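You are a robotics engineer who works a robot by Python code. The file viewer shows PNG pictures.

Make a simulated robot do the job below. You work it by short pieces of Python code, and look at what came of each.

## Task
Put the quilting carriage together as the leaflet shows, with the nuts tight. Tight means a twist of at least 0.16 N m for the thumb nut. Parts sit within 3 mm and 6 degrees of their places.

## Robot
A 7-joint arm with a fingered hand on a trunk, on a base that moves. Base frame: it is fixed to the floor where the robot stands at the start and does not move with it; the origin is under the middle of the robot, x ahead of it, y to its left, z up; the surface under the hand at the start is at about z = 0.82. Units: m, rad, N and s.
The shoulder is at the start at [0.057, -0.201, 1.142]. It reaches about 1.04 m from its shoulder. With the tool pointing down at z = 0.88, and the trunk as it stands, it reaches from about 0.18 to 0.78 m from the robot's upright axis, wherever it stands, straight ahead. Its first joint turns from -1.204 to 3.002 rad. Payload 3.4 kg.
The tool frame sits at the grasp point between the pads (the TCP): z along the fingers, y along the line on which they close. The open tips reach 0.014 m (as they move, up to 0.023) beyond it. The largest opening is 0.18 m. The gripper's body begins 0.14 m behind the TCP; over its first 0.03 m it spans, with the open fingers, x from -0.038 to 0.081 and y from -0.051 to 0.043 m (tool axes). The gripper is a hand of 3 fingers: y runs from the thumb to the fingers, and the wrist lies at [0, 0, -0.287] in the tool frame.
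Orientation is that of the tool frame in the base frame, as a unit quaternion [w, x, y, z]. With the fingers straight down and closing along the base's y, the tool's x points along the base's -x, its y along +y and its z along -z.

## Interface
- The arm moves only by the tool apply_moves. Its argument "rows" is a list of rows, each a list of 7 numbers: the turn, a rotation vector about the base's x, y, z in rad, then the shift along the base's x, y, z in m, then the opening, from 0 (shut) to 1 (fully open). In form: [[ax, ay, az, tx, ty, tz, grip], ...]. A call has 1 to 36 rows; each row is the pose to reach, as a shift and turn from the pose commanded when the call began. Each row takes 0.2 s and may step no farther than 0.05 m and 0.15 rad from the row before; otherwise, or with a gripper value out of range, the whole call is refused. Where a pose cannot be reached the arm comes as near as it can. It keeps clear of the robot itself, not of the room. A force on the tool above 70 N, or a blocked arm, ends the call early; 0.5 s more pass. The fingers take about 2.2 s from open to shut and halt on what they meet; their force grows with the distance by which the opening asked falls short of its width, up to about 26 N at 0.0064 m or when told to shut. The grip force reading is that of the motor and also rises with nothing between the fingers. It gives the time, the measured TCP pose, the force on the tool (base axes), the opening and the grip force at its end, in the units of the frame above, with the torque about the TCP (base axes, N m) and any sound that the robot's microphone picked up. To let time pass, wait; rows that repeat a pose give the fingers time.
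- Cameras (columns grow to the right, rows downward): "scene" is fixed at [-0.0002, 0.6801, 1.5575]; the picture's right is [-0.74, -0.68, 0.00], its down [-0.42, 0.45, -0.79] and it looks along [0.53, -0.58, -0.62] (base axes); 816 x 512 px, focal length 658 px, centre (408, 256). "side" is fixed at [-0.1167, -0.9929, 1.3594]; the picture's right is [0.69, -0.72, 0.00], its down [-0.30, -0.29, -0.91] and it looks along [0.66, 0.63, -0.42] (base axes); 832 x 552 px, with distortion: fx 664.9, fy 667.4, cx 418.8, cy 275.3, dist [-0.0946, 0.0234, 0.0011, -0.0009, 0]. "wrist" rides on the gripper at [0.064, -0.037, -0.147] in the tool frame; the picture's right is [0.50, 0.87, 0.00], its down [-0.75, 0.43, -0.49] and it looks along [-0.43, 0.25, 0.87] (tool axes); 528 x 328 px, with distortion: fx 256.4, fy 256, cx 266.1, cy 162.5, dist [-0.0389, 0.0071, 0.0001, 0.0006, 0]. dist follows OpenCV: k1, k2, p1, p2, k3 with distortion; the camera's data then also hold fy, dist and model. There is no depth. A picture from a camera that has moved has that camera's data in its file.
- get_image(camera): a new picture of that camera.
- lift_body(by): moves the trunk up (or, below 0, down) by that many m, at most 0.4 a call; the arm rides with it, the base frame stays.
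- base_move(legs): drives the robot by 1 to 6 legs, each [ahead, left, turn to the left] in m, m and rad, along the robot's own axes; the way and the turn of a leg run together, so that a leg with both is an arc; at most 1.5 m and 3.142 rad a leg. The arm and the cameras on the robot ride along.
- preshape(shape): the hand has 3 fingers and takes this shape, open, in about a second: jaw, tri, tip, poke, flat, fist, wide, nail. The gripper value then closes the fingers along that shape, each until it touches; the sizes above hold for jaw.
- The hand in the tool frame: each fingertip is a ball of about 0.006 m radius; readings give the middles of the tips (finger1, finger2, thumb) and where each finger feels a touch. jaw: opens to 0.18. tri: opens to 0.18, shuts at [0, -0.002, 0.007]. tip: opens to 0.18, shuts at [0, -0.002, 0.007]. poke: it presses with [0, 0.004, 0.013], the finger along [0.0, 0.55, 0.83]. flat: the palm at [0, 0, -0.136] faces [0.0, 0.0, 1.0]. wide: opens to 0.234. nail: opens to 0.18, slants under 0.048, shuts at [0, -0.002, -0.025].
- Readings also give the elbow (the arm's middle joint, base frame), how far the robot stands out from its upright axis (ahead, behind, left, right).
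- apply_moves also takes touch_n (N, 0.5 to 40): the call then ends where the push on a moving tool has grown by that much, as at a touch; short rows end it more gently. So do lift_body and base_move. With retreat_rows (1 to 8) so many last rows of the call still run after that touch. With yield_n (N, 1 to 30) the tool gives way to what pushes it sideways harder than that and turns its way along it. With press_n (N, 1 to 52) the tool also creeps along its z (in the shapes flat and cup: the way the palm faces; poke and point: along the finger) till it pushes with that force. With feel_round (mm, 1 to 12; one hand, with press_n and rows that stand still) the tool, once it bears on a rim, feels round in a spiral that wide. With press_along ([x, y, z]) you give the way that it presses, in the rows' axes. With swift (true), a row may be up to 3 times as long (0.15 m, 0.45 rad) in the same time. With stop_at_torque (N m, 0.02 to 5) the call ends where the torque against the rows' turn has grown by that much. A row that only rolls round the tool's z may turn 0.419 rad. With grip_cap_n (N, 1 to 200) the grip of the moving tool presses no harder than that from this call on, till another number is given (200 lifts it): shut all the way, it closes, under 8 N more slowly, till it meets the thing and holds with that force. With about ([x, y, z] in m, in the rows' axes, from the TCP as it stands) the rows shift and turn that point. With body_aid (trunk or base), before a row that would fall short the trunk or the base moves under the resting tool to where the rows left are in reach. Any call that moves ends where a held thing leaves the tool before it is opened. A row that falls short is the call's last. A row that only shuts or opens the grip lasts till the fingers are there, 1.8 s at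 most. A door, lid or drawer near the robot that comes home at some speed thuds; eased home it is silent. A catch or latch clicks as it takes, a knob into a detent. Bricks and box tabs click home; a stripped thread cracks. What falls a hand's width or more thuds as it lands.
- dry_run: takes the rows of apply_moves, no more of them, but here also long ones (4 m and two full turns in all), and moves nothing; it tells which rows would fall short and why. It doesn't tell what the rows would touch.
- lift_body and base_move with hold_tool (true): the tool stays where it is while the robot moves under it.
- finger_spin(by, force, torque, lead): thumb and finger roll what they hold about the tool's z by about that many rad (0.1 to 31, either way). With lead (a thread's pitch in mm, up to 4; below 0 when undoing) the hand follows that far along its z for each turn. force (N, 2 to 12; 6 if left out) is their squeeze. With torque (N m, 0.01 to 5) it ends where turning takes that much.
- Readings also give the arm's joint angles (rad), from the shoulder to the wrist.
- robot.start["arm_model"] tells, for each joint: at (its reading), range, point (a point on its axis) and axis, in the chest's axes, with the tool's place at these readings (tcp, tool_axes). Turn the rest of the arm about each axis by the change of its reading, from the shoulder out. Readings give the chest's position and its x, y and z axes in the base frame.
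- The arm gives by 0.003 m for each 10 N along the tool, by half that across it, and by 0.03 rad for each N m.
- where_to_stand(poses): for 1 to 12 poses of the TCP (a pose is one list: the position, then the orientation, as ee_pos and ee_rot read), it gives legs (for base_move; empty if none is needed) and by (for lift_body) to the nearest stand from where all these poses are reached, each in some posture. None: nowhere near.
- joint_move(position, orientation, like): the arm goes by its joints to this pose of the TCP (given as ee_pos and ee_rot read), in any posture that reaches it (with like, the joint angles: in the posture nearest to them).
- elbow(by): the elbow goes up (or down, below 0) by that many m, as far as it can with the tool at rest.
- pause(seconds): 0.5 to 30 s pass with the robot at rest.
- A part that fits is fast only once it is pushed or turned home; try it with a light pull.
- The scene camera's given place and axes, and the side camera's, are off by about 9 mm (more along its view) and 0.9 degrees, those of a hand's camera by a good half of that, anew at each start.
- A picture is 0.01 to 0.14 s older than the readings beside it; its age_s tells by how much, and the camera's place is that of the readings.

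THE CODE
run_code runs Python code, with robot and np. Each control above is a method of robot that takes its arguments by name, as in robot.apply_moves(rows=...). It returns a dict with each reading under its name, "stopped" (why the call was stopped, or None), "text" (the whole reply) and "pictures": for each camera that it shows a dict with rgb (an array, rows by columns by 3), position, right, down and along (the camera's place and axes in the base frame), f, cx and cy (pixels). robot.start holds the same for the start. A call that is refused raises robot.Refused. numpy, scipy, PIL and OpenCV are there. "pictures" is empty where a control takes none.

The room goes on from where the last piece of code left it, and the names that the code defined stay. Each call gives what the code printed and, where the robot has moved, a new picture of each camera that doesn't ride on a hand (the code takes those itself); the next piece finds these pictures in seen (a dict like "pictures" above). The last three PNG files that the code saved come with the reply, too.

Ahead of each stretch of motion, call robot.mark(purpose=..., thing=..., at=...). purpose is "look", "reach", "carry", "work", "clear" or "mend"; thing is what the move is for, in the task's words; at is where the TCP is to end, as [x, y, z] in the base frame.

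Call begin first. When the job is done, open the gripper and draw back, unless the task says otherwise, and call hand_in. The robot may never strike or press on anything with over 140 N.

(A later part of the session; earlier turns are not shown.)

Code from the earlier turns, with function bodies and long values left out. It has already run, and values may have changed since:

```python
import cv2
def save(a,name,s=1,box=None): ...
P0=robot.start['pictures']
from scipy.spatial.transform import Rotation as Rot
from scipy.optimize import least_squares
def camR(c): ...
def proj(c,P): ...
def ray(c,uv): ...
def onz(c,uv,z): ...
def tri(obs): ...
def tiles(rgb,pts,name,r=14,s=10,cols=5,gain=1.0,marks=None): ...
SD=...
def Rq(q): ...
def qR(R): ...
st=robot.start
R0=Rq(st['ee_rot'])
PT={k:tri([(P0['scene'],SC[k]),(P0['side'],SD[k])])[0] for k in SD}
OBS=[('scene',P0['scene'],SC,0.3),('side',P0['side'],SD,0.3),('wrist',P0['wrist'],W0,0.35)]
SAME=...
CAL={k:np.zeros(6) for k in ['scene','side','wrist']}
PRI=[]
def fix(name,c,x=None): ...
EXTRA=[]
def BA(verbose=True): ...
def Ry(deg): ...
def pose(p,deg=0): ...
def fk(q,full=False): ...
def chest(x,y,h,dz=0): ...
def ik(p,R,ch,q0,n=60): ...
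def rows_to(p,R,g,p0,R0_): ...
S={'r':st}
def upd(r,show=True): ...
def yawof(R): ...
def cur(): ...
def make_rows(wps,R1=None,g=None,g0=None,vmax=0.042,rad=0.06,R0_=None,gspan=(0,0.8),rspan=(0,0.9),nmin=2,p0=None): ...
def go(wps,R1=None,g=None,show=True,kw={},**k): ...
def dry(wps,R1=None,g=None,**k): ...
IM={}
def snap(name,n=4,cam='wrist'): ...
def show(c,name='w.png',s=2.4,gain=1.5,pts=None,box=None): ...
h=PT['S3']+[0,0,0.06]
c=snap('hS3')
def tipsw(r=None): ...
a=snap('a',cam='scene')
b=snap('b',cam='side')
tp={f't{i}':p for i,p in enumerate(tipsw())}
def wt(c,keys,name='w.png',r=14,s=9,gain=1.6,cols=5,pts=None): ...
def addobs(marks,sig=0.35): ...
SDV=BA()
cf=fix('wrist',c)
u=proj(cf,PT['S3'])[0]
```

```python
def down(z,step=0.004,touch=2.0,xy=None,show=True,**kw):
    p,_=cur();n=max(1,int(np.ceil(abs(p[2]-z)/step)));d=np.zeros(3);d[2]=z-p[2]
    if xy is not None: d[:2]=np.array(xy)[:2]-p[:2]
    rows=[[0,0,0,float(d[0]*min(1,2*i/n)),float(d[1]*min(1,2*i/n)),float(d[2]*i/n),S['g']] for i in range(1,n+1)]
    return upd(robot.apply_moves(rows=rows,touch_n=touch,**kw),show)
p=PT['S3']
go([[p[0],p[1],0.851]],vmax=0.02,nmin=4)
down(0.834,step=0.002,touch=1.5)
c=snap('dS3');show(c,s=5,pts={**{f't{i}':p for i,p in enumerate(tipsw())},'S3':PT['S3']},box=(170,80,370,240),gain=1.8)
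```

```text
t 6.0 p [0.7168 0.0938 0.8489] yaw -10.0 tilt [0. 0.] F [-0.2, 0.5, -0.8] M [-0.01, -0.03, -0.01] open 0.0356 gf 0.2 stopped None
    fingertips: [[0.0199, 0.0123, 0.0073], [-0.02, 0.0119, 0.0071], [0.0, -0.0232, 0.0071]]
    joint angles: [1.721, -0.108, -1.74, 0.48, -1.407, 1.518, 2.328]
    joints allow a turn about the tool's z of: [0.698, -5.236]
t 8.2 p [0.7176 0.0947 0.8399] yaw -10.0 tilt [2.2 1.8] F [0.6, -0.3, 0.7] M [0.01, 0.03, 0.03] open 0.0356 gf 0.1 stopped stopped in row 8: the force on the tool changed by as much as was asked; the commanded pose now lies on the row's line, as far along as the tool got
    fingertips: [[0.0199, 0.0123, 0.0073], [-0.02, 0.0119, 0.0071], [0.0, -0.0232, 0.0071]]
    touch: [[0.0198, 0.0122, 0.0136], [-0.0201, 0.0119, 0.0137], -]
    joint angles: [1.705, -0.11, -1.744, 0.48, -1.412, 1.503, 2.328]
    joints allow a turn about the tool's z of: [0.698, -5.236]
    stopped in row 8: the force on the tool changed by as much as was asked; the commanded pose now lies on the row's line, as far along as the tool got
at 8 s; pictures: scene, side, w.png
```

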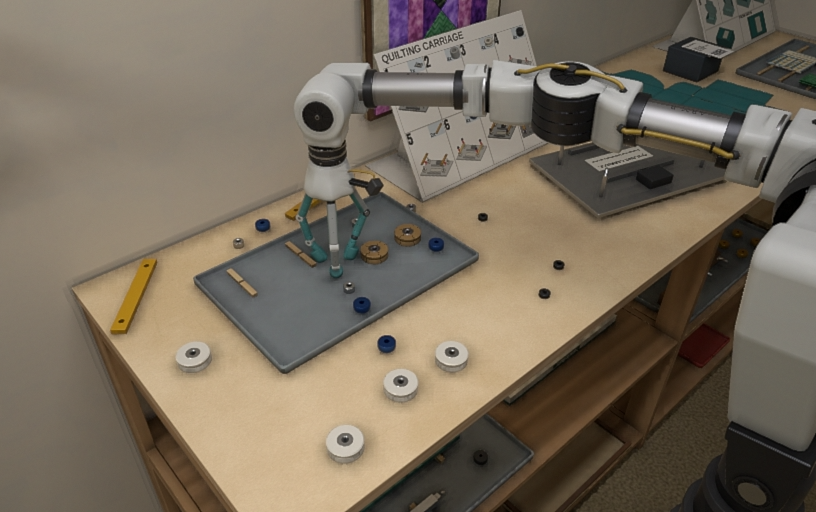

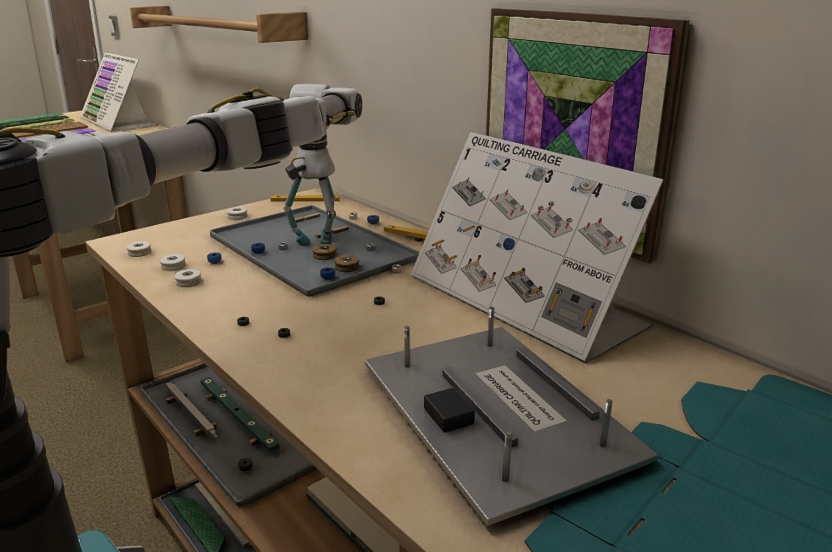

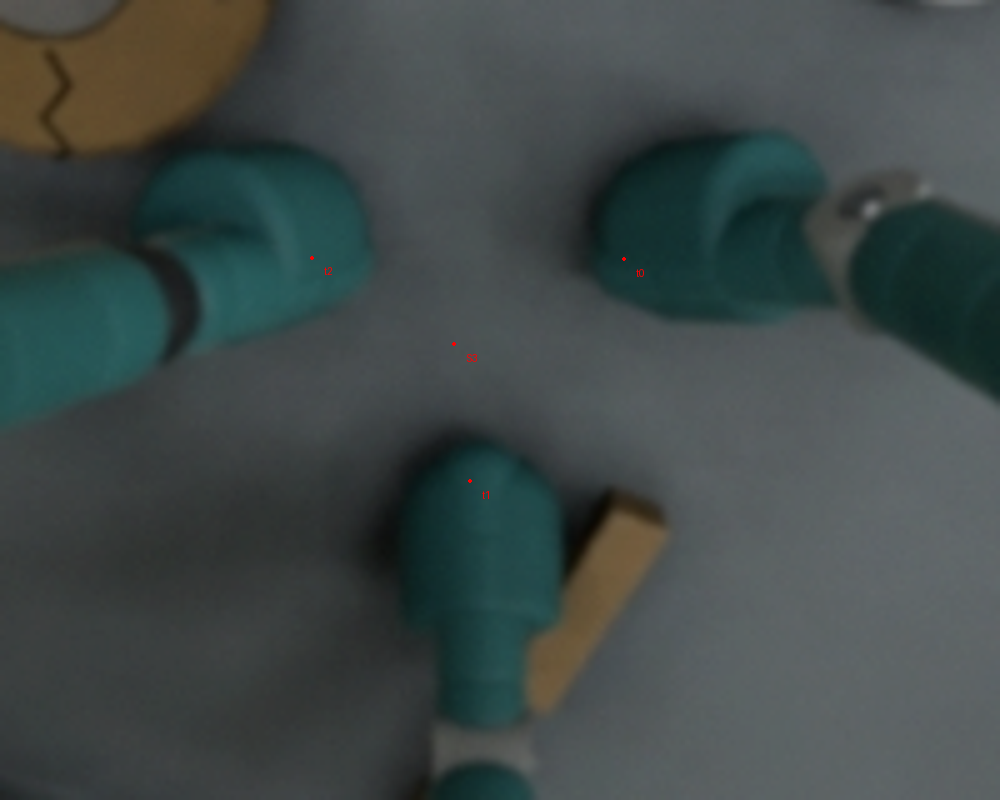

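```python
a=snap('a',cam='scene');b=snap('b',cam='side')
show(a,'c.png',s=5,gain=1.2,box=(220,180,480,360));show(b,'s.png',s=6,gain=1.4,box=(200,180,420,300))
show(c)
p,e=tri([(fix('scene',a),(349.2,285)),(fix('side',b),(283.6,243.5))]);print(p,e,p-PT['S3'])
print(c['position'],c['ee'][0]+c['ee'][1]@[0.064,-0.037,-0.147],IM['hS3']['position'],IM['hS3']['ee'][0]+IM['hS3']['ee'][1]@[0.064,-0.037,-0.147])
print(robot.get_image(camera='wrist')['text'])
```

```text
[0.64700977 0.12643481 0.8383842 ] [array([-0.1, -0.2]), array([-0.1,  0.1])] [-0.06964052  0.0338193   0.00023625]
[0.6468 0.0703 0.9858] [0.647836   0.06908922 0.98670284] [0.6464 0.0686 1.0445] [0.6463112  0.0697207  1.04426567]
taken
at 8 s; pictures: c.png, s.png, w.png
```

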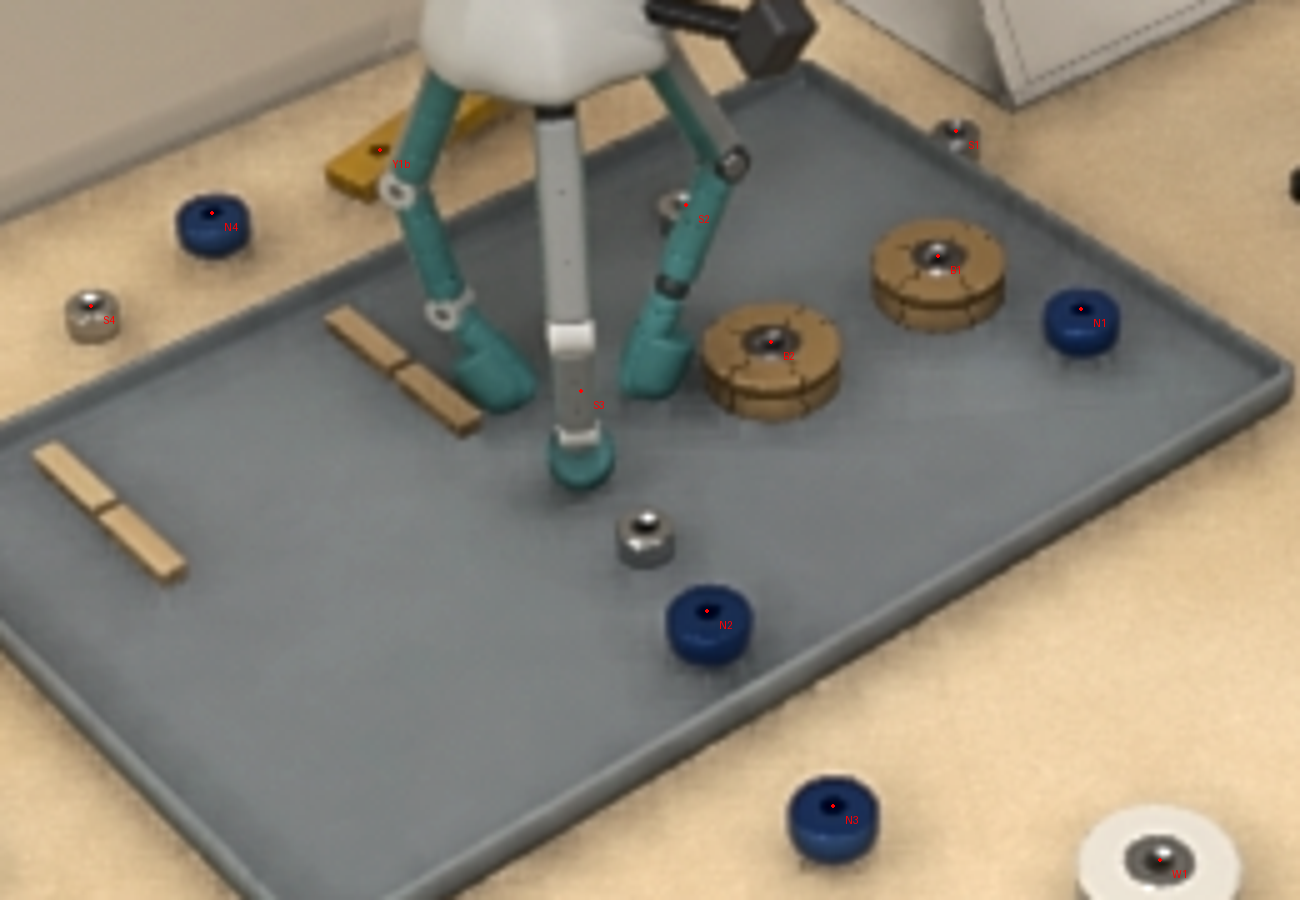

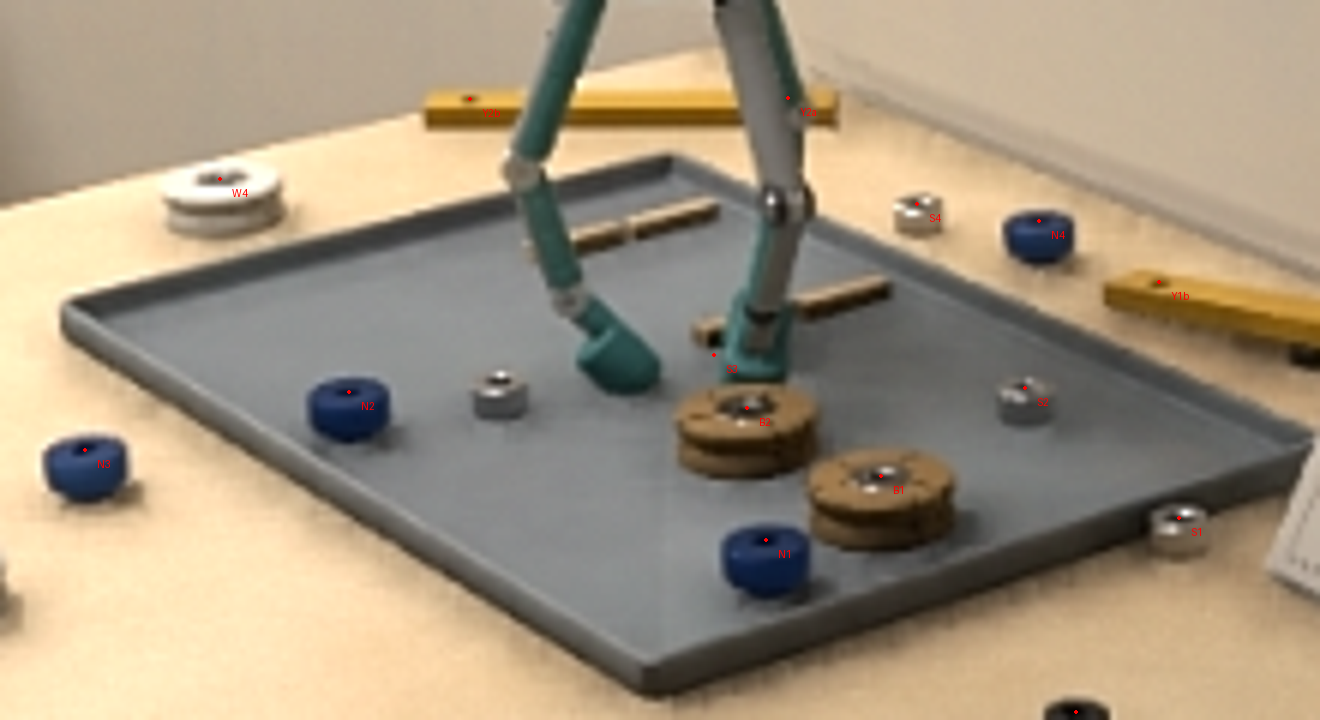

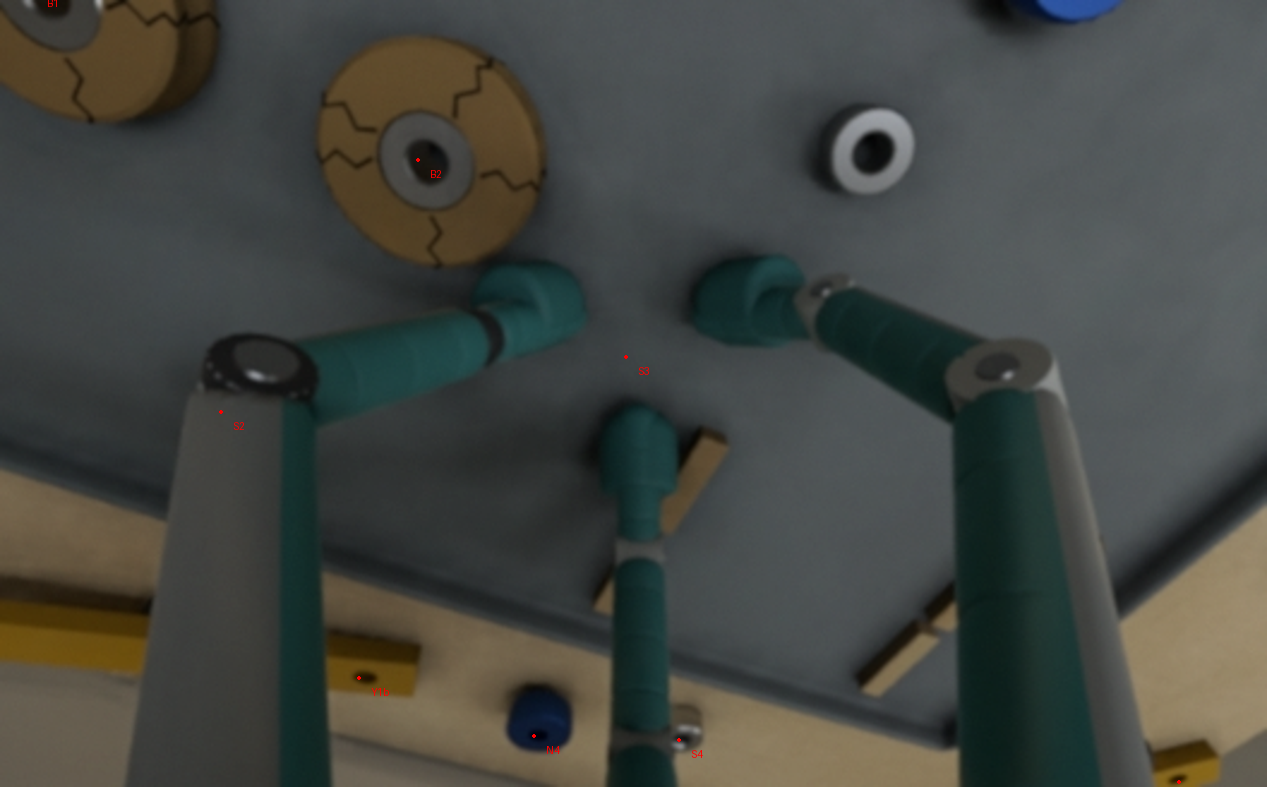

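```python
al=np.arcsin(0.4924);MR=np.array([[0.5,np.sqrt(.75),0],[-np.sqrt(.75)*np.cos(al),0.5*np.cos(al),-np.sin(al)],[-np.sqrt(.75)*np.sin(al),0.5*np.sin(al),np.cos(al)]]);MP=np.array([0.064,-0.037,-0.147])
def ee_from_cam(c):
    R=camR(c).T@MR;return np.array(c['position'])-R@MP,R
P0['wrist']['ee']=(np.array(st['ee_pos']),R0);P0['wrist']['cam']='wrist'
for n,cc in [('0',P0['wrist']),('h',IM['hS3']),('d',IM['dS3'])]:
    p,R=ee_from_cam(cc);print(n,p.round(4),((p-cc['ee'][0])*1000).round(1),(Rot.from_matrix(R@cc['ee'][1].T).as_rotvec()*1000).round(1))
for i in range(3):
    cc=robot.get_image(camera='wrist')['pictures']['wrist'];print(cc['position'],cc['along'])
PT['S3n']=np.array([0.647,0.1264,0.838])
wt(c,['B2','Y1b','N4','S4','S3n','Y2b'],r=18,s=7)
```

```text
0 [ 0.5649 -0.1625  1.1325] [-0.8 -0.5 -0. ] [ 1.  -1.4  1.1]
h [0.7161 0.0936 0.8976] [ 0.  -1.3  0.2] [-1.1  0.5 -0.8]
d [0.7165 0.0952 0.8389] [-1.1  0.5 -1. ] [-3.8  0.5 -1.8]
[0.6468 0.0703 0.9858] [ 0.4644  0.166  -0.8699]
[0.6468 0.0703 0.9858] [ 0.4644  0.166  -0.8699]
[0.6468 0.0703 0.9858] [ 0.4644  0.166  -0.8699]
at 8 s; pictures: w.png
```

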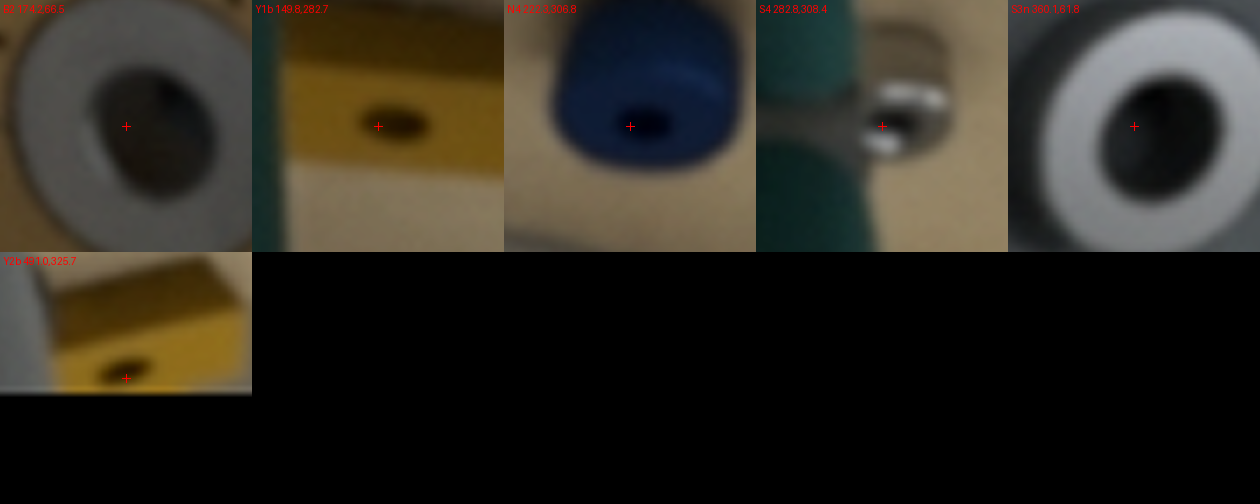

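```python
def nominal(c):
    if 'nom' not in c:
        p,R=ee_from_cam(c);p2,R2=c['ee'];wgt=c.get('w_ee',0.5)
        c['nom']=(p+(p2-p)*wgt,Rot.from_rotvec(Rot.from_matrix(R2@R.T).as_rotvec()*wgt).as_matrix()@R);c.setdefault('d',np.zeros(6))
    return c['nom']
def rv2(v): return cv2.Rodrigues(np.array(v,float))[0]
def eetrue(c,d=None):
    p,R=nominal(c);d=c['d'] if d is None else d;return p+d[3:],rv2(d[:3])@R
def fix(name,c,x=None,d=None):
    x=CAL[name] if x is None else x
    if name=='wrist':
        p,Rt=eetrue(c,d);R=MR@Rt.T;pos=p+Rt@MP
    else: R=camR(c);pos=np.array(c['position'])
    o={k:v for k,v in c.items() if k in('f','fy','cx','cy','dist')};o['position']=pos+R.T@x[3:];o['right'],o['down'],o['along']=rv2(x[:3])@R
    return o
def toolcam(c,x=None):
    x=CAL['wrist'] if x is None else x
    o={k:v for k,v in c.items() if k in('f','fy','cx','cy','dist')};o['position']=MP+MR.T@x[3:];o['right'],o['down'],o['along']=rv2(x[:3])@MR
    return o
from scipy.sparse import lil_matrix
def BA(verbose=True,last=3):
    used=set(k for o in OBS for k in o[2]);keys=[k for k in PT if k in used];cams=list(CAL);wi=[i for i,o in enumerate(OBS) if o[0]=='wrist']
    for i in wi: nominal(OBS[i][1])
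    x0=np.r_[np.concatenate([CAL[c] for c in cams]),np.concatenate([PT[k] for k in keys]),np.concatenate([OBS[i][1]['d'] for i in wi])];n1=18+3*len(keys)
    sig={'scene':np.r_[[0.009]*3,0.005,0.005,0.008],'side':np.r_[[0.009]*3,0.005,0.005,0.008],'wrist':np.r_[[0.005]*3,0.003,0.003,0.004]};sd_=np.r_[[0.001]*3,[0.00045]*3]
    def un(x): return {c:x[6*i:6*i+6] for i,c in enumerate(cams)},dict(zip(keys,x[18:n1].reshape(-1,3))),dict(zip(wi,x[n1:].reshape(-1,6)))
    def blk(i,C,P,D):
        n,c,o,s=OBS[i];ks=list(o);return ((proj(fix(n,c,C[n],D.get(i)),[P[k] for k in ks])-np.array([o[k] for k in ks]))/s).ravel()
    def pri(C,P,D):
        r=[C[c]/sig[c] for c in cams]+[D[i]/sd_ for i in wi]
        for g in SAME:
            z=np.array([P[k][2] for k in g if k in P]);r.append((z-z.mean())/0.0002)
        for k,a,v,s in PRI: r.append([(P[k][a]-v)/s])
        for e in EXTRA: r.append(np.atleast_1d(e(C,P)))
        return np.concatenate(r)
    def f(x):
        u=un(x);return np.concatenate([pri(*u)]+[blk(i,*u) for i in range(len(OBS))])
    def jac(x):
        u=un(x);base=[pri(*u)]+[blk(i,*u) for i in range(len(OBS))];off=np.r_[0,np.cumsum([len(b) for b in base])];J=np.zeros((off[-1],len(x)))
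        for j in range(len(x)):
            y=x.copy();y[j]+=1e-6;u=un(y);J[:off[1],j]=(pri(*u)-base[0])/1e-6
            if j<18: bl=[i for i,o in enumerate(OBS) if o[0]==cams[j//6]]
            elif j<n1: bl=[i for i,o in enumerate(OBS) if keys[(j-18)//3] in o[2]]
            else: bl=[wi[(j-n1)//6]]
            for i in bl: J[off[i+1]:off[i+2],j]=(blk(i,*u)-base[i+1])/1e-6
        return J
    s=least_squares(f,x0,jac=jac,x_scale=0.001,loss='soft_l1',f_scale=2,max_nfev=15)
    C,P,D=un(s.x);CAL.update(C);PT.update(P)
    for i in wi: OBS[i][1]['d']=D[i]
    cov=np.linalg.pinv(s.jac.T@s.jac);sd=np.sqrt(np.diag(cov));SDV=dict(zip(keys,sd[18:n1].reshape(-1,3)))
    if verbose:
        print('wrist',(CAL['wrist']*1000).round(1),(sd[12:18]*1000).round(1))
        for n,c,o,sg in OBS[-last:]:
            ks=list(o);e=proj(fix(n,c),[PT[k] for k in ks])-np.array([o[k] for k in ks]);j=np.abs(e).max(1).argmax();print(n,len(ks),'rms',np.sqrt((e**2).mean()).round(2),ks[j],e[j].round(1),(c['d']*1000).round(1) if n=='wrist' else '')
    return SDV
addobs({'B2':(153,132),'Y1b':(394,124),'N4':(644,124),'S4':(893,122),'S3n':(1161,140),'Y2b':(125,371)})
OBS.append(('scene',a,{'S3n':(349.2,285)},0.4));OBS.append(('side',b,{'S3n':(283.6,243.5)},0.4));SAME[5].append('S3n')
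PRI.append(('S3n',2,0.8383,0.001))
SDV=BA(last=6)
for k in ['S3n','S3','S2','S1','K1','T1','T2','T3','T4']: print(k,PT[k].round(4),(SDV[k]*1000).round(1))
p=PT['S3n'];p0,_=cur()
robot.mark(purpose='mend',thing='steel spacer',at=[float(p[0]),float(p[1]),0.841])
go([p0+[0,0,0.04],[p[0],p[1],0.885],[p[0],p[1],0.862]],Ry(45),rad=0.025,rspan=(0.2,0.9),vmax=0.025)
c=snap('hS3n');show(c)
```

```text
wrist [ 10.3 -10.4  -2.7  -0.2  -1.   -2.5] [1.9 1.6 2.2 2.3 2.1 1.7]
side 24 rms 0.13 T2 [-0.1 -0.3] 
wrist 17 rms 0.17 B2 [-0.4  0.2] [ 0.3 -0.1 -0.3  0.  -0.   0. ]
wrist 8 rms 0.14 S4 [-0.3  0.1] [0.  0.  0.4 0.1 0.4 0. ]
wrist 6 rms 0.04 N4 [-0.  -0.1] [ 0.2 -0.1 -0.1 -0.2 -0.4 -0. ]
scene 1 rms 0.22 S3n [-0.3 -0. ] 
side 1 rms 0.11 S3n [-0.1  0.1] 
S3n [0.648  0.1292 0.8382] [2.5 2.4 0.9]
S3 [0.7175 0.0948 0.8382] [2.5 2.4 1. ]
S2 [ 0.7743 -0.01    0.8381] [2.4 2.4 1. ]
S1 [ 0.7389 -0.1235  0.8331] [2.5 2.4 1.1]
K1 [ 0.6188 -0.2003  0.8298] [2.5 2.4 1.1]
T1 [ 0.6112 -0.4564  0.9035] [2.6 2.5 1.2]
T2 [ 0.4809 -0.4047  0.9032] [2.7 2.5 1.2]
T3 [ 0.3827 -0.6573  0.9035] [2.9 2.7 1.3]
T4 [ 0.5151 -0.708   0.9035] [3.  2.7 1.3]
t 11.2 p [0.6469 0.1284 0.861 ] yaw 45.2 tilt [1.1 2.6] F [0.4, -0.2, 0.3] M [-0.02, 0.01, 0.01] open 0.0353 gf 0.0 stopped None
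    fingertips: [[0.0209, 0.0121, 0.007], [-0.02, 0.0119, 0.0071], [0.0, -0.0232, 0.0071]]
    joint angles: [1.754, -0.016, -1.705, 0.862, -1.436, 1.508, 1.653]
    joints allow a turn about the tool's z of: [1.396, -4.538]
at 11 s; pictures: scene, side, w.png
```

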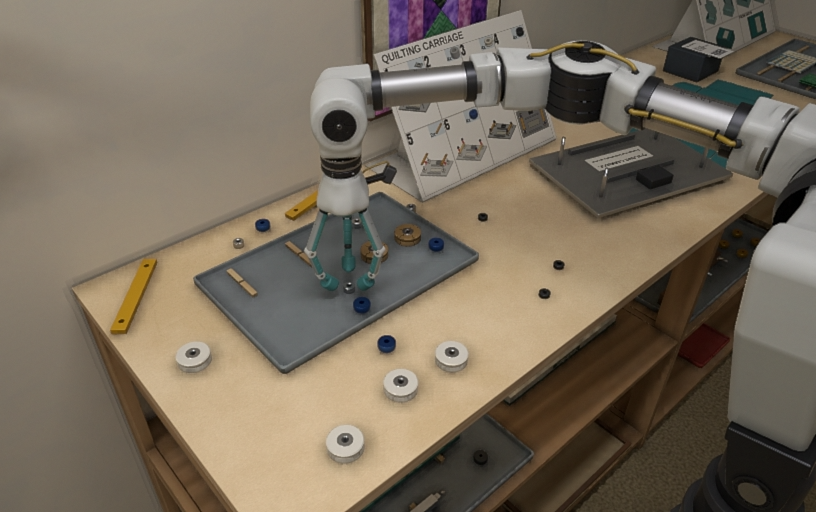

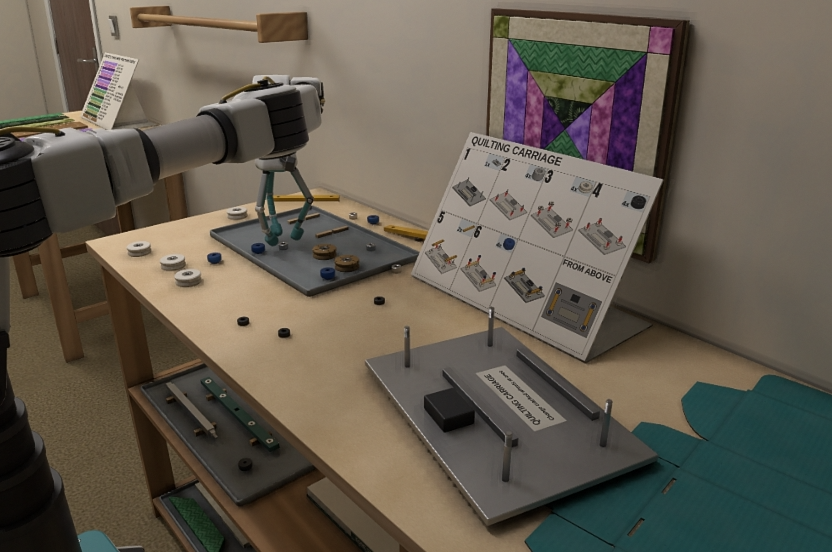

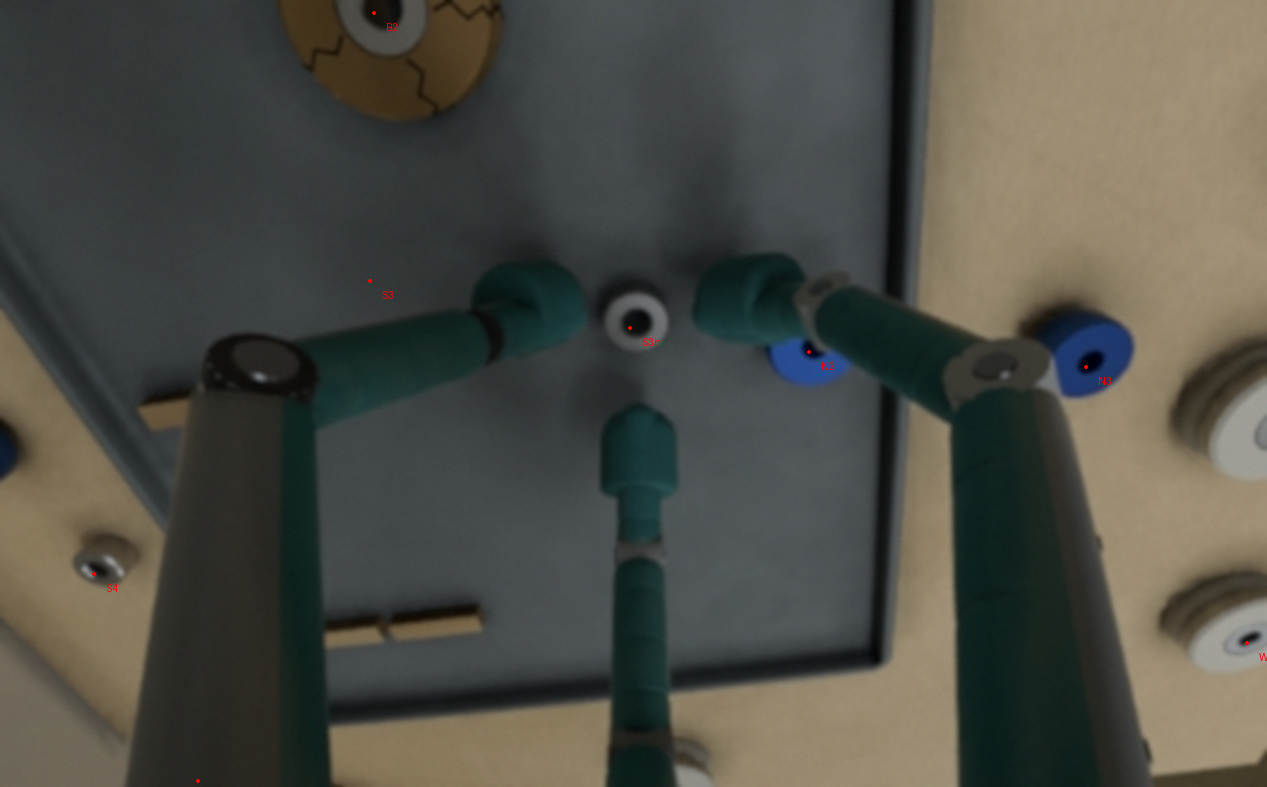

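```python
wt(c,['S3n','B2','N2','N3','S4','W3'],r=18,s=7,cols=3)
```

```text
at 11 s; pictures: w.png
```

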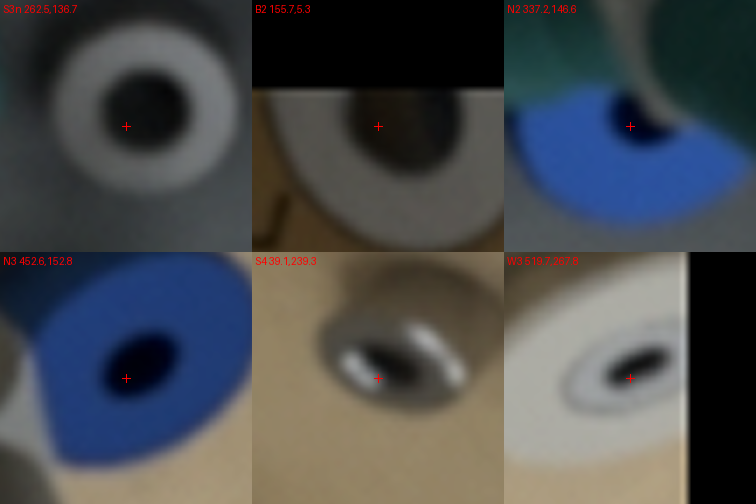

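```python
addobs({'S3n':(146,110),'B2':(404,113),'N2':(650,110),'N3':(140,365),'S4':(392,367),'W3':(637,367)})
SDV=BA()
for k in ['S3n','S2','S1','K1','T1','T2','T3','T4']: print(k,PT[k].round(4),(SDV[k]*1000).round(1))
def relgo(c,target):
    """target in the frame of the calibration -> target in terms of the present reading"""
    return np.array(target)-eetrue(c)[0]+cur()[0]
def grip(g,cap,n=1,show=True):
    r=robot.apply_moves(rows=[[0,0,0,0,0,0,g]]*n,grip_cap_n=cap);S['g']=g;return upd(r,show)
p=PT['S3n'];print(eetrue(c)[0])
t=relgo(c,[p[0],p[1],0.8412]);print(t)
robot.mark(purpose='reach',thing='steel spacer',at=[float(x) for x in t])
go([t],vmax=0.008,nmin=4)
grip(0,10)
c=snap('gS3');show(c,s=5,pts={f't{i}':p for i,p in enumerate(tipsw())},box=(170,80,370,240),gain=1.8)
```

```text
wrist [  9.8 -10.5  -2.3  -2.1  -1.8  -3.5] [1.6 1.4 2.  0.7 0.9 1. ]
scene 1 rms 0.17 S3n [-0.2 -0. ] 
side 1 rms 0.13 S3n [-0.1  0.1] 
wrist 6 rms 0.13 S3n [-0.1  0.3] [0.2 0.1 0.1 0.1 0.  0.6]
S3n [0.6473 0.1269 0.8382] [0.7 0.7 1. ]
S2 [ 0.7739 -0.0123  0.8381] [0.8 0.8 1. ]
S1 [ 0.7385 -0.1258  0.8331] [0.9 0.9 1.1]
K1 [ 0.6183 -0.2027  0.8298] [0.9 0.9 1.1]
T1 [ 0.6108 -0.4588  0.9038] [1.3 1.3 1.2]
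T2 [ 0.4804 -0.4072  0.9035] [1.2 1.3 1.2]
T3 [ 0.3823 -0.6599  0.9038] [1.7 1.6 1.3]
T4 [ 0.5147 -0.7105  0.9038] [1.8 1.6 1.3]
[0.64687864 0.12805309 0.86136668]
[0.64734599 0.12721833 0.84083332]
t 12.3 p [0.6464 0.128  0.8415] yaw 45.0 tilt [-0.8  1.8] F [-0.3, -0.4, 0.6] M [-0.01, 0.0, -0.02] open 0.0353 gf 0.1 stopped None
    fingertips: [[0.0209, 0.0121, 0.007], [-0.02, 0.0119, 0.0071], [0.0, -0.0232, 0.0071]]
    joint angles: [1.728, -0.017, -1.716, 0.86, -1.45, 1.484, 1.653]
    joints allow a turn about the tool's z of: [1.396, -4.538]
t 13.7 p [0.6465 0.1279 0.8414] yaw 45.0 tilt [-0.8  1.8] F [-0.5, 0.0, -0.2] M [0.0, -0.02, 0.01] open 0.0172 gf 7.0 stopped None
    mean force: [0.06, -0.04, 0.18]
    fingertips: [[0.0102, 0.0069, 0.0074], [-0.0125, 0.0071, 0.007], [0.0001, -0.0143, 0.007]]
    touch: [[0.0072, 0.0044, 0.0068], [-0.0101, 0.0051, 0.0069], [-0.0002, -0.01, 0.0068]]
    joint angles: [1.728, -0.017, -1.716, 0.86, -1.45, 1.482, 1.653]
    joints allow a turn about the tool's z of: [1.396, -4.538]
at 14 s; pictures: scene, side, w.png
```

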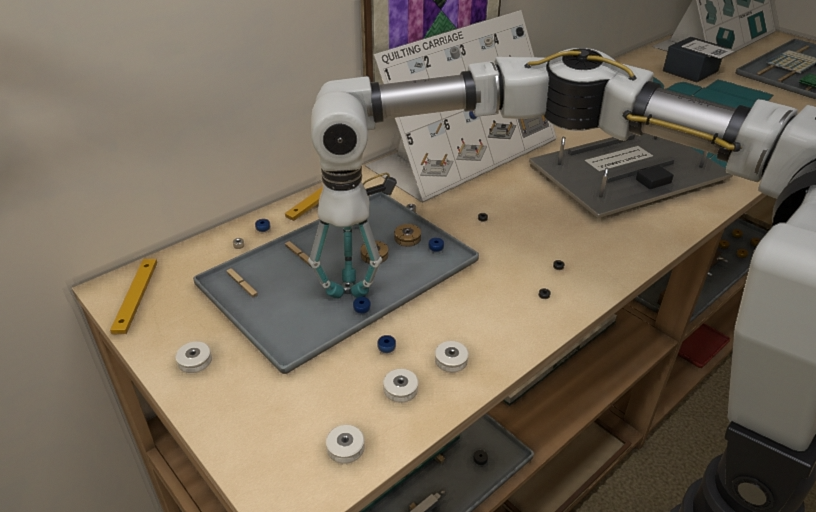

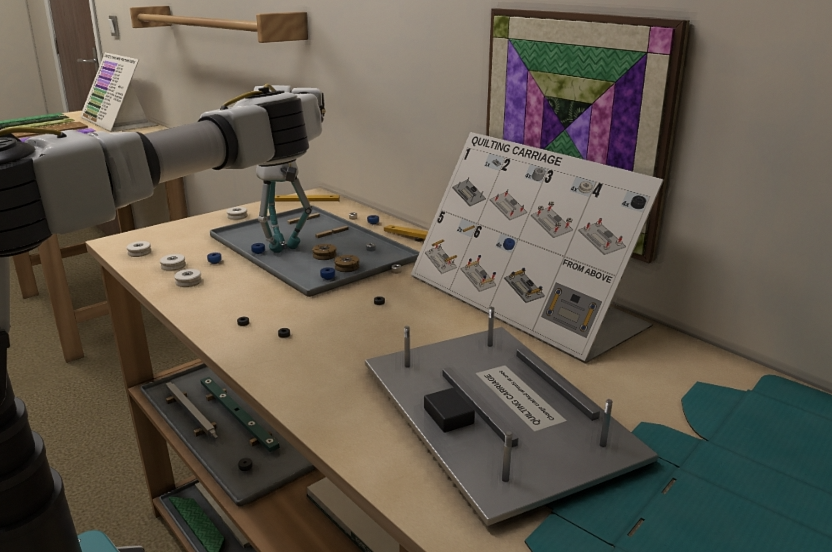

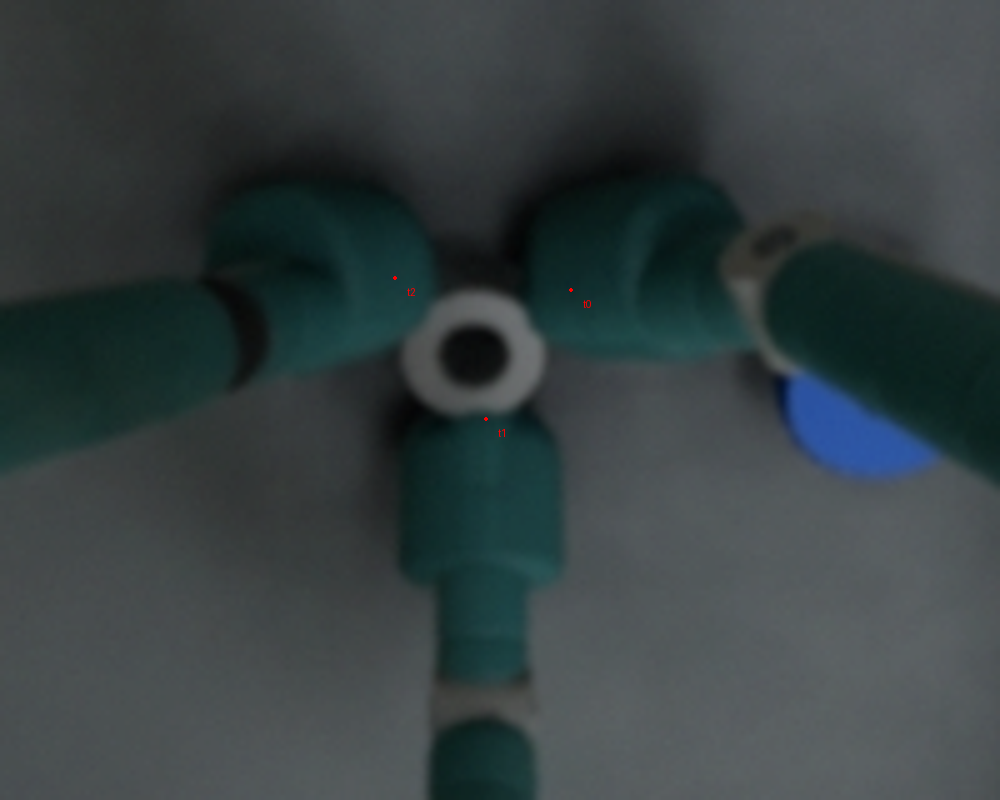

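```python
def inhand(c,uv,z):
    tc=toolcam(c);return onz(tc,uv,z)
print(inhand(c,(264.8,151.0),0.0032))
p0,_=cur();T=PT['T3']
robot.mark(purpose='carry',thing='steel spacer',at=[float(T[0]),float(T[1]),0.853])
go([p0+[0,0,0.09],[0.50,-0.25,0.975],[T[0],T[1],0.965],[T[0],T[1],0.95]],Ry(0),rad=0.08,vmax=0.046)
c=snap('hT3');show(c)
```

```text
[-0.00232419  0.00000476  0.0032    ]
t 19.7 p [ 0.3828 -0.66    0.9496] yaw -0.0 tilt [ 0. -6.] F [-0.5, -0.6, 0.5] M [-0.02, 0.0, -0.02] open 0.0175 gf 6.7 stopped None
    fingertips: [[0.0093, 0.0061, 0.0068], [-0.0134, 0.0075, 0.0067], [0.0001, -0.0143, 0.007]]
    touch: [[0.0065, 0.0049, 0.0065], [-0.0098, 0.0041, 0.0076], [-0.0004, -0.0116, 0.0068]]
    joint angles: [1.881, 1.686, -1.45, 1.41, -1.653, 1.864, 1.278]
    joints allow a turn about the tool's z of: [1.745, -4.189]
at 20 s; pictures: scene, side, w.png
```

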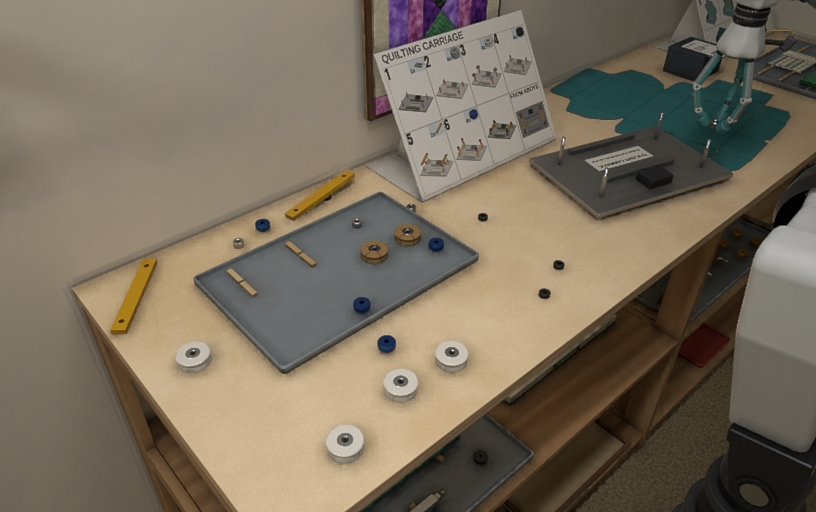

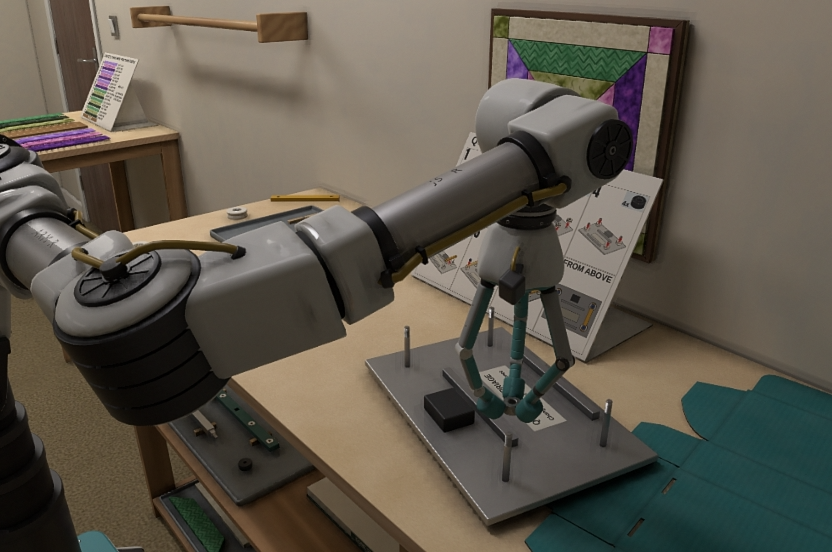

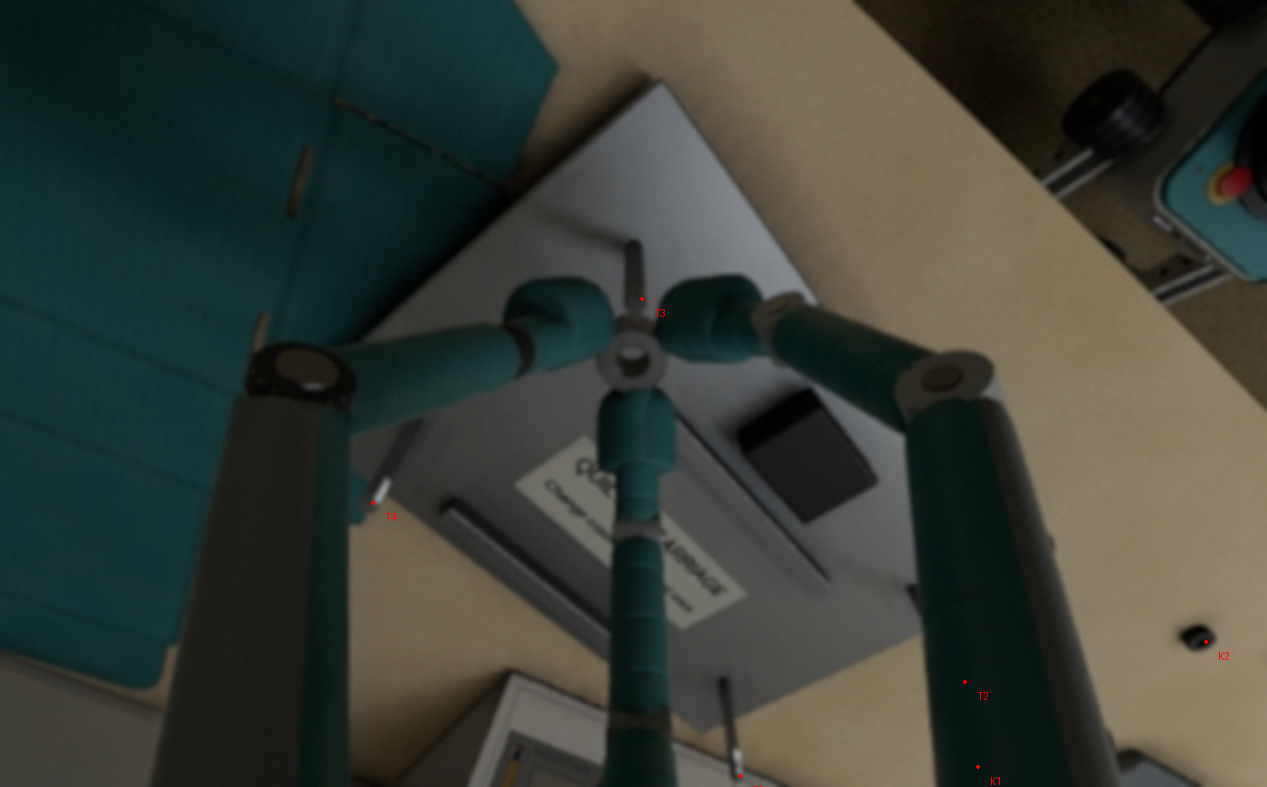

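```python
c=snap('hT3',n=9);b=snap('bT3',cam='side',n=6)
show(c,'w.png',s=12,gain=2.5,box=(225,90,305,175))
show(b,'s.png',s=9,gain=1.8,box=(460,370,560,490))
p,R=ee_from_cam(c);print(p,c['ee'][0],R[:,2],c['ee'][1][:,2])
wt(c,['T4','T1','K2'],name='t.png',gain=2.5,r=18)
```

```text
[ 0.3827482  -0.661538    0.95034938] [ 0.3828 -0.66    0.9496] [-0.00051212 -0.00319552 -0.99999476] [ 0.         -0.00599995 -0.999982  ]
at 20 s; pictures: w.png, s.png, t.png
```

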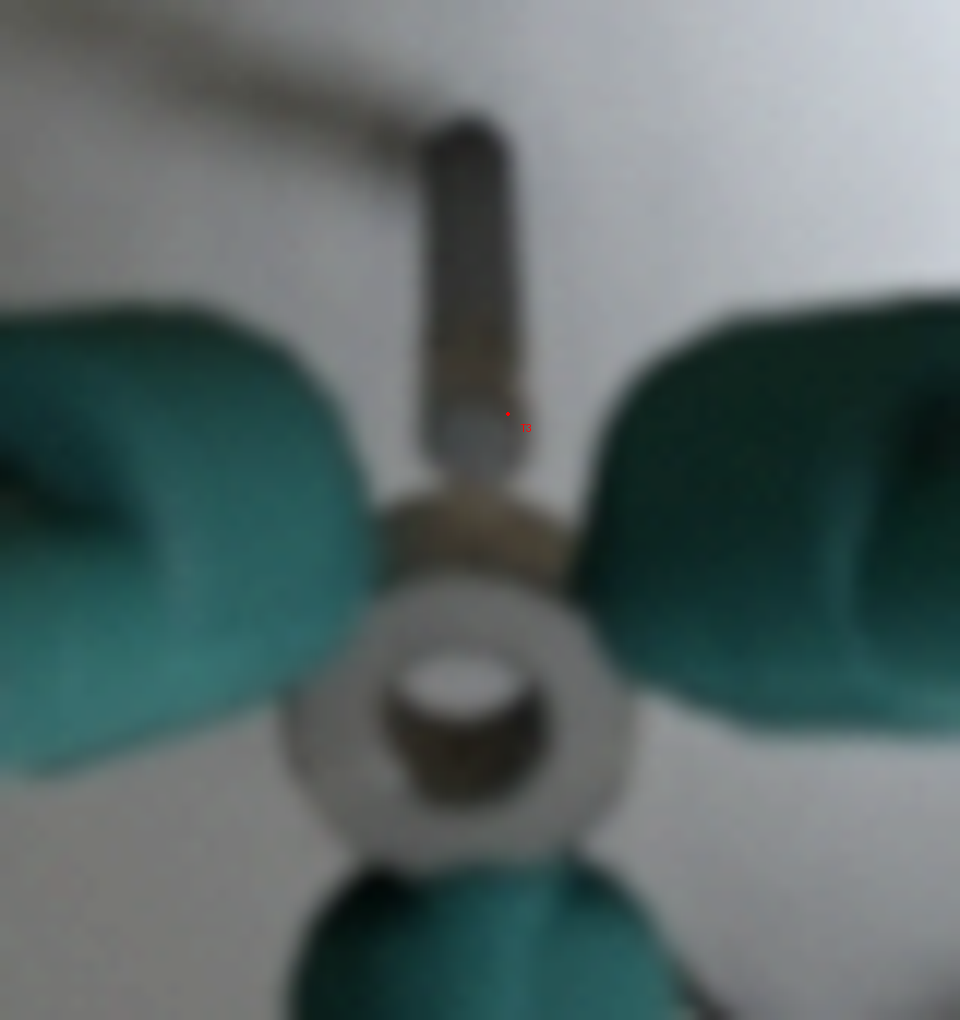

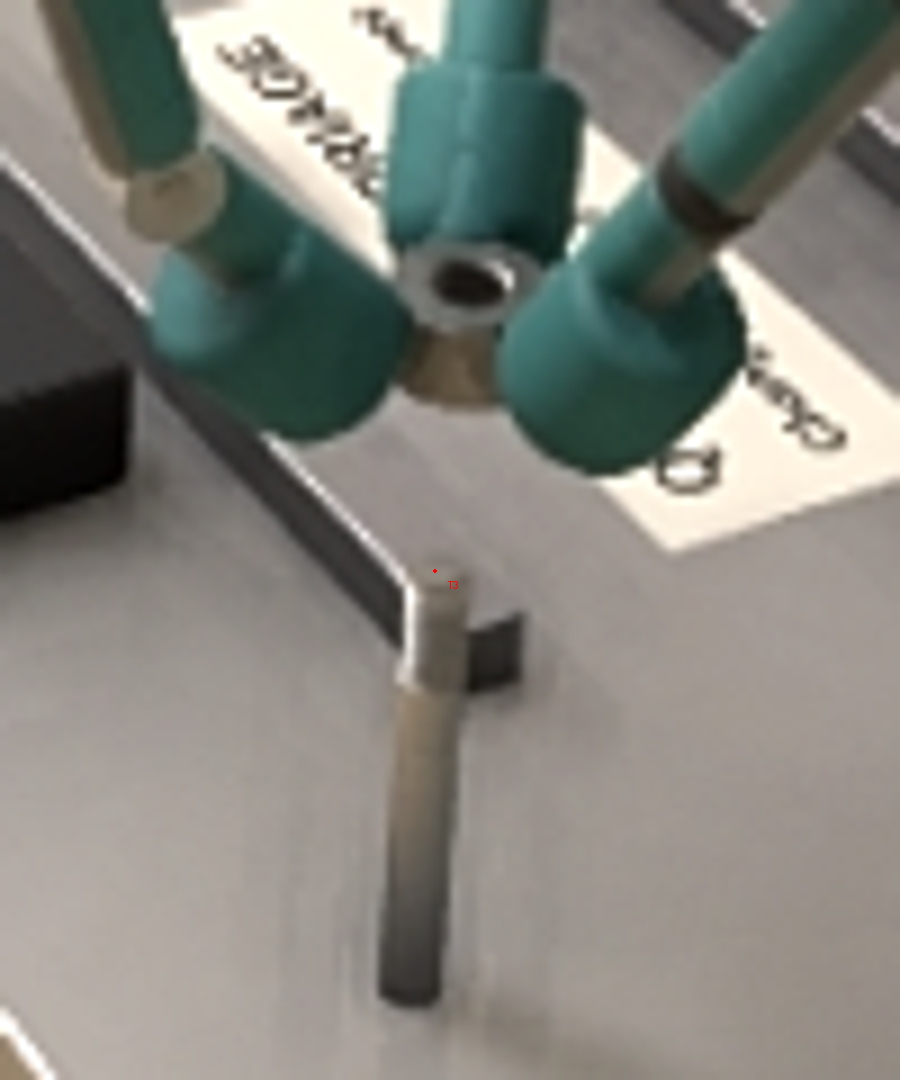

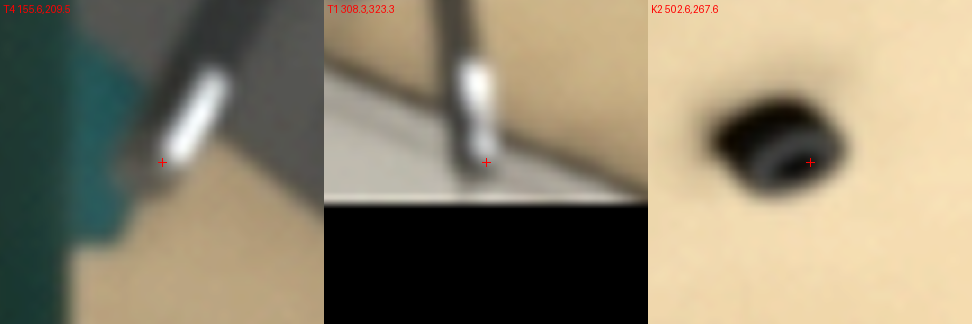

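```python
o=addobs({'T4':(145,178),'T1':(471,172),'K2':(787,162)},0.5)
o['T3']=(265.0,127.3);o['F3']=(263.9,102.9);o['h1']=(263.7,150.9)
PT['F3']=PT['T3']-[0,0,0.065];PT['h1']=PT['T3']+[0,0,0.043]
SD['T3']=(508.6,434.0)
OBS.append(('side',b,{'F3':(505.6,480.2),'h1':(512.2,401.4)},0.4))
EXTRA.append(lambda C,P:(P['F3']-P['T3'])[:2]/0.0002)
SDV=BA()
for k in ['T1','T2','T3','T4','F3','h1']: print(k,PT[k].round(4),(SDV[k]*1000).round(1))
pe,Re=eetrue(c);print(pe,Re.T@(PT['h1']-pe),inhand(c,(263.7,150.9),0.0032))
cf=fix('wrist',c)
print('hole',pe+Re@inhand(c,(263.7,150.9),0.0032),'tip',onz(cf,(265,127.3),PT['T3'][2]))
```

```text
wrist [ 10.7 -12.2   0.4  -2.1  -2.1  -3.3] [1.5 1.2 1.2 0.7 0.9 1. ]
wrist 6 rms 0.12 B2 [ 0.  -0.2] [0.2 0.  0.1 0.1 0.1 0.7]
wrist 6 rms 0.3 T3 [-0.5 -0.4] [ 0.9  0.2  0.4 -0.2  0.1  0. ]
side 2 rms 0.25 F3 [-0.5  0. ] 
T1 [ 0.6124 -0.4584  0.904 ] [0.9 0.9 1.2]
T2 [ 0.4818 -0.4072  0.9038] [0.9 0.9 1.2]
T3 [ 0.3848 -0.6606  0.904 ] [0.9 0.8 1.2]
T4 [ 0.5171 -0.7104  0.9041] [1.  0.9 1.2]
F3 [ 0.3848 -0.6607  0.8385] [0.9 0.8 1.4]
h1 [ 0.3849 -0.6613  0.9469] [1.1 0.9 1.6]
[ 0.38252982 -0.66070488  0.94999314] [-0.0023286  -0.00060693  0.00304868] [-0.00236603 -0.00052682  0.0032    ]
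hole [ 0.38489509 -0.66124027  0.946794  ] tip [ 0.38483275 -0.66009134  0.90397759]
at 20 s; pictures: none, as the robot has not moved
```

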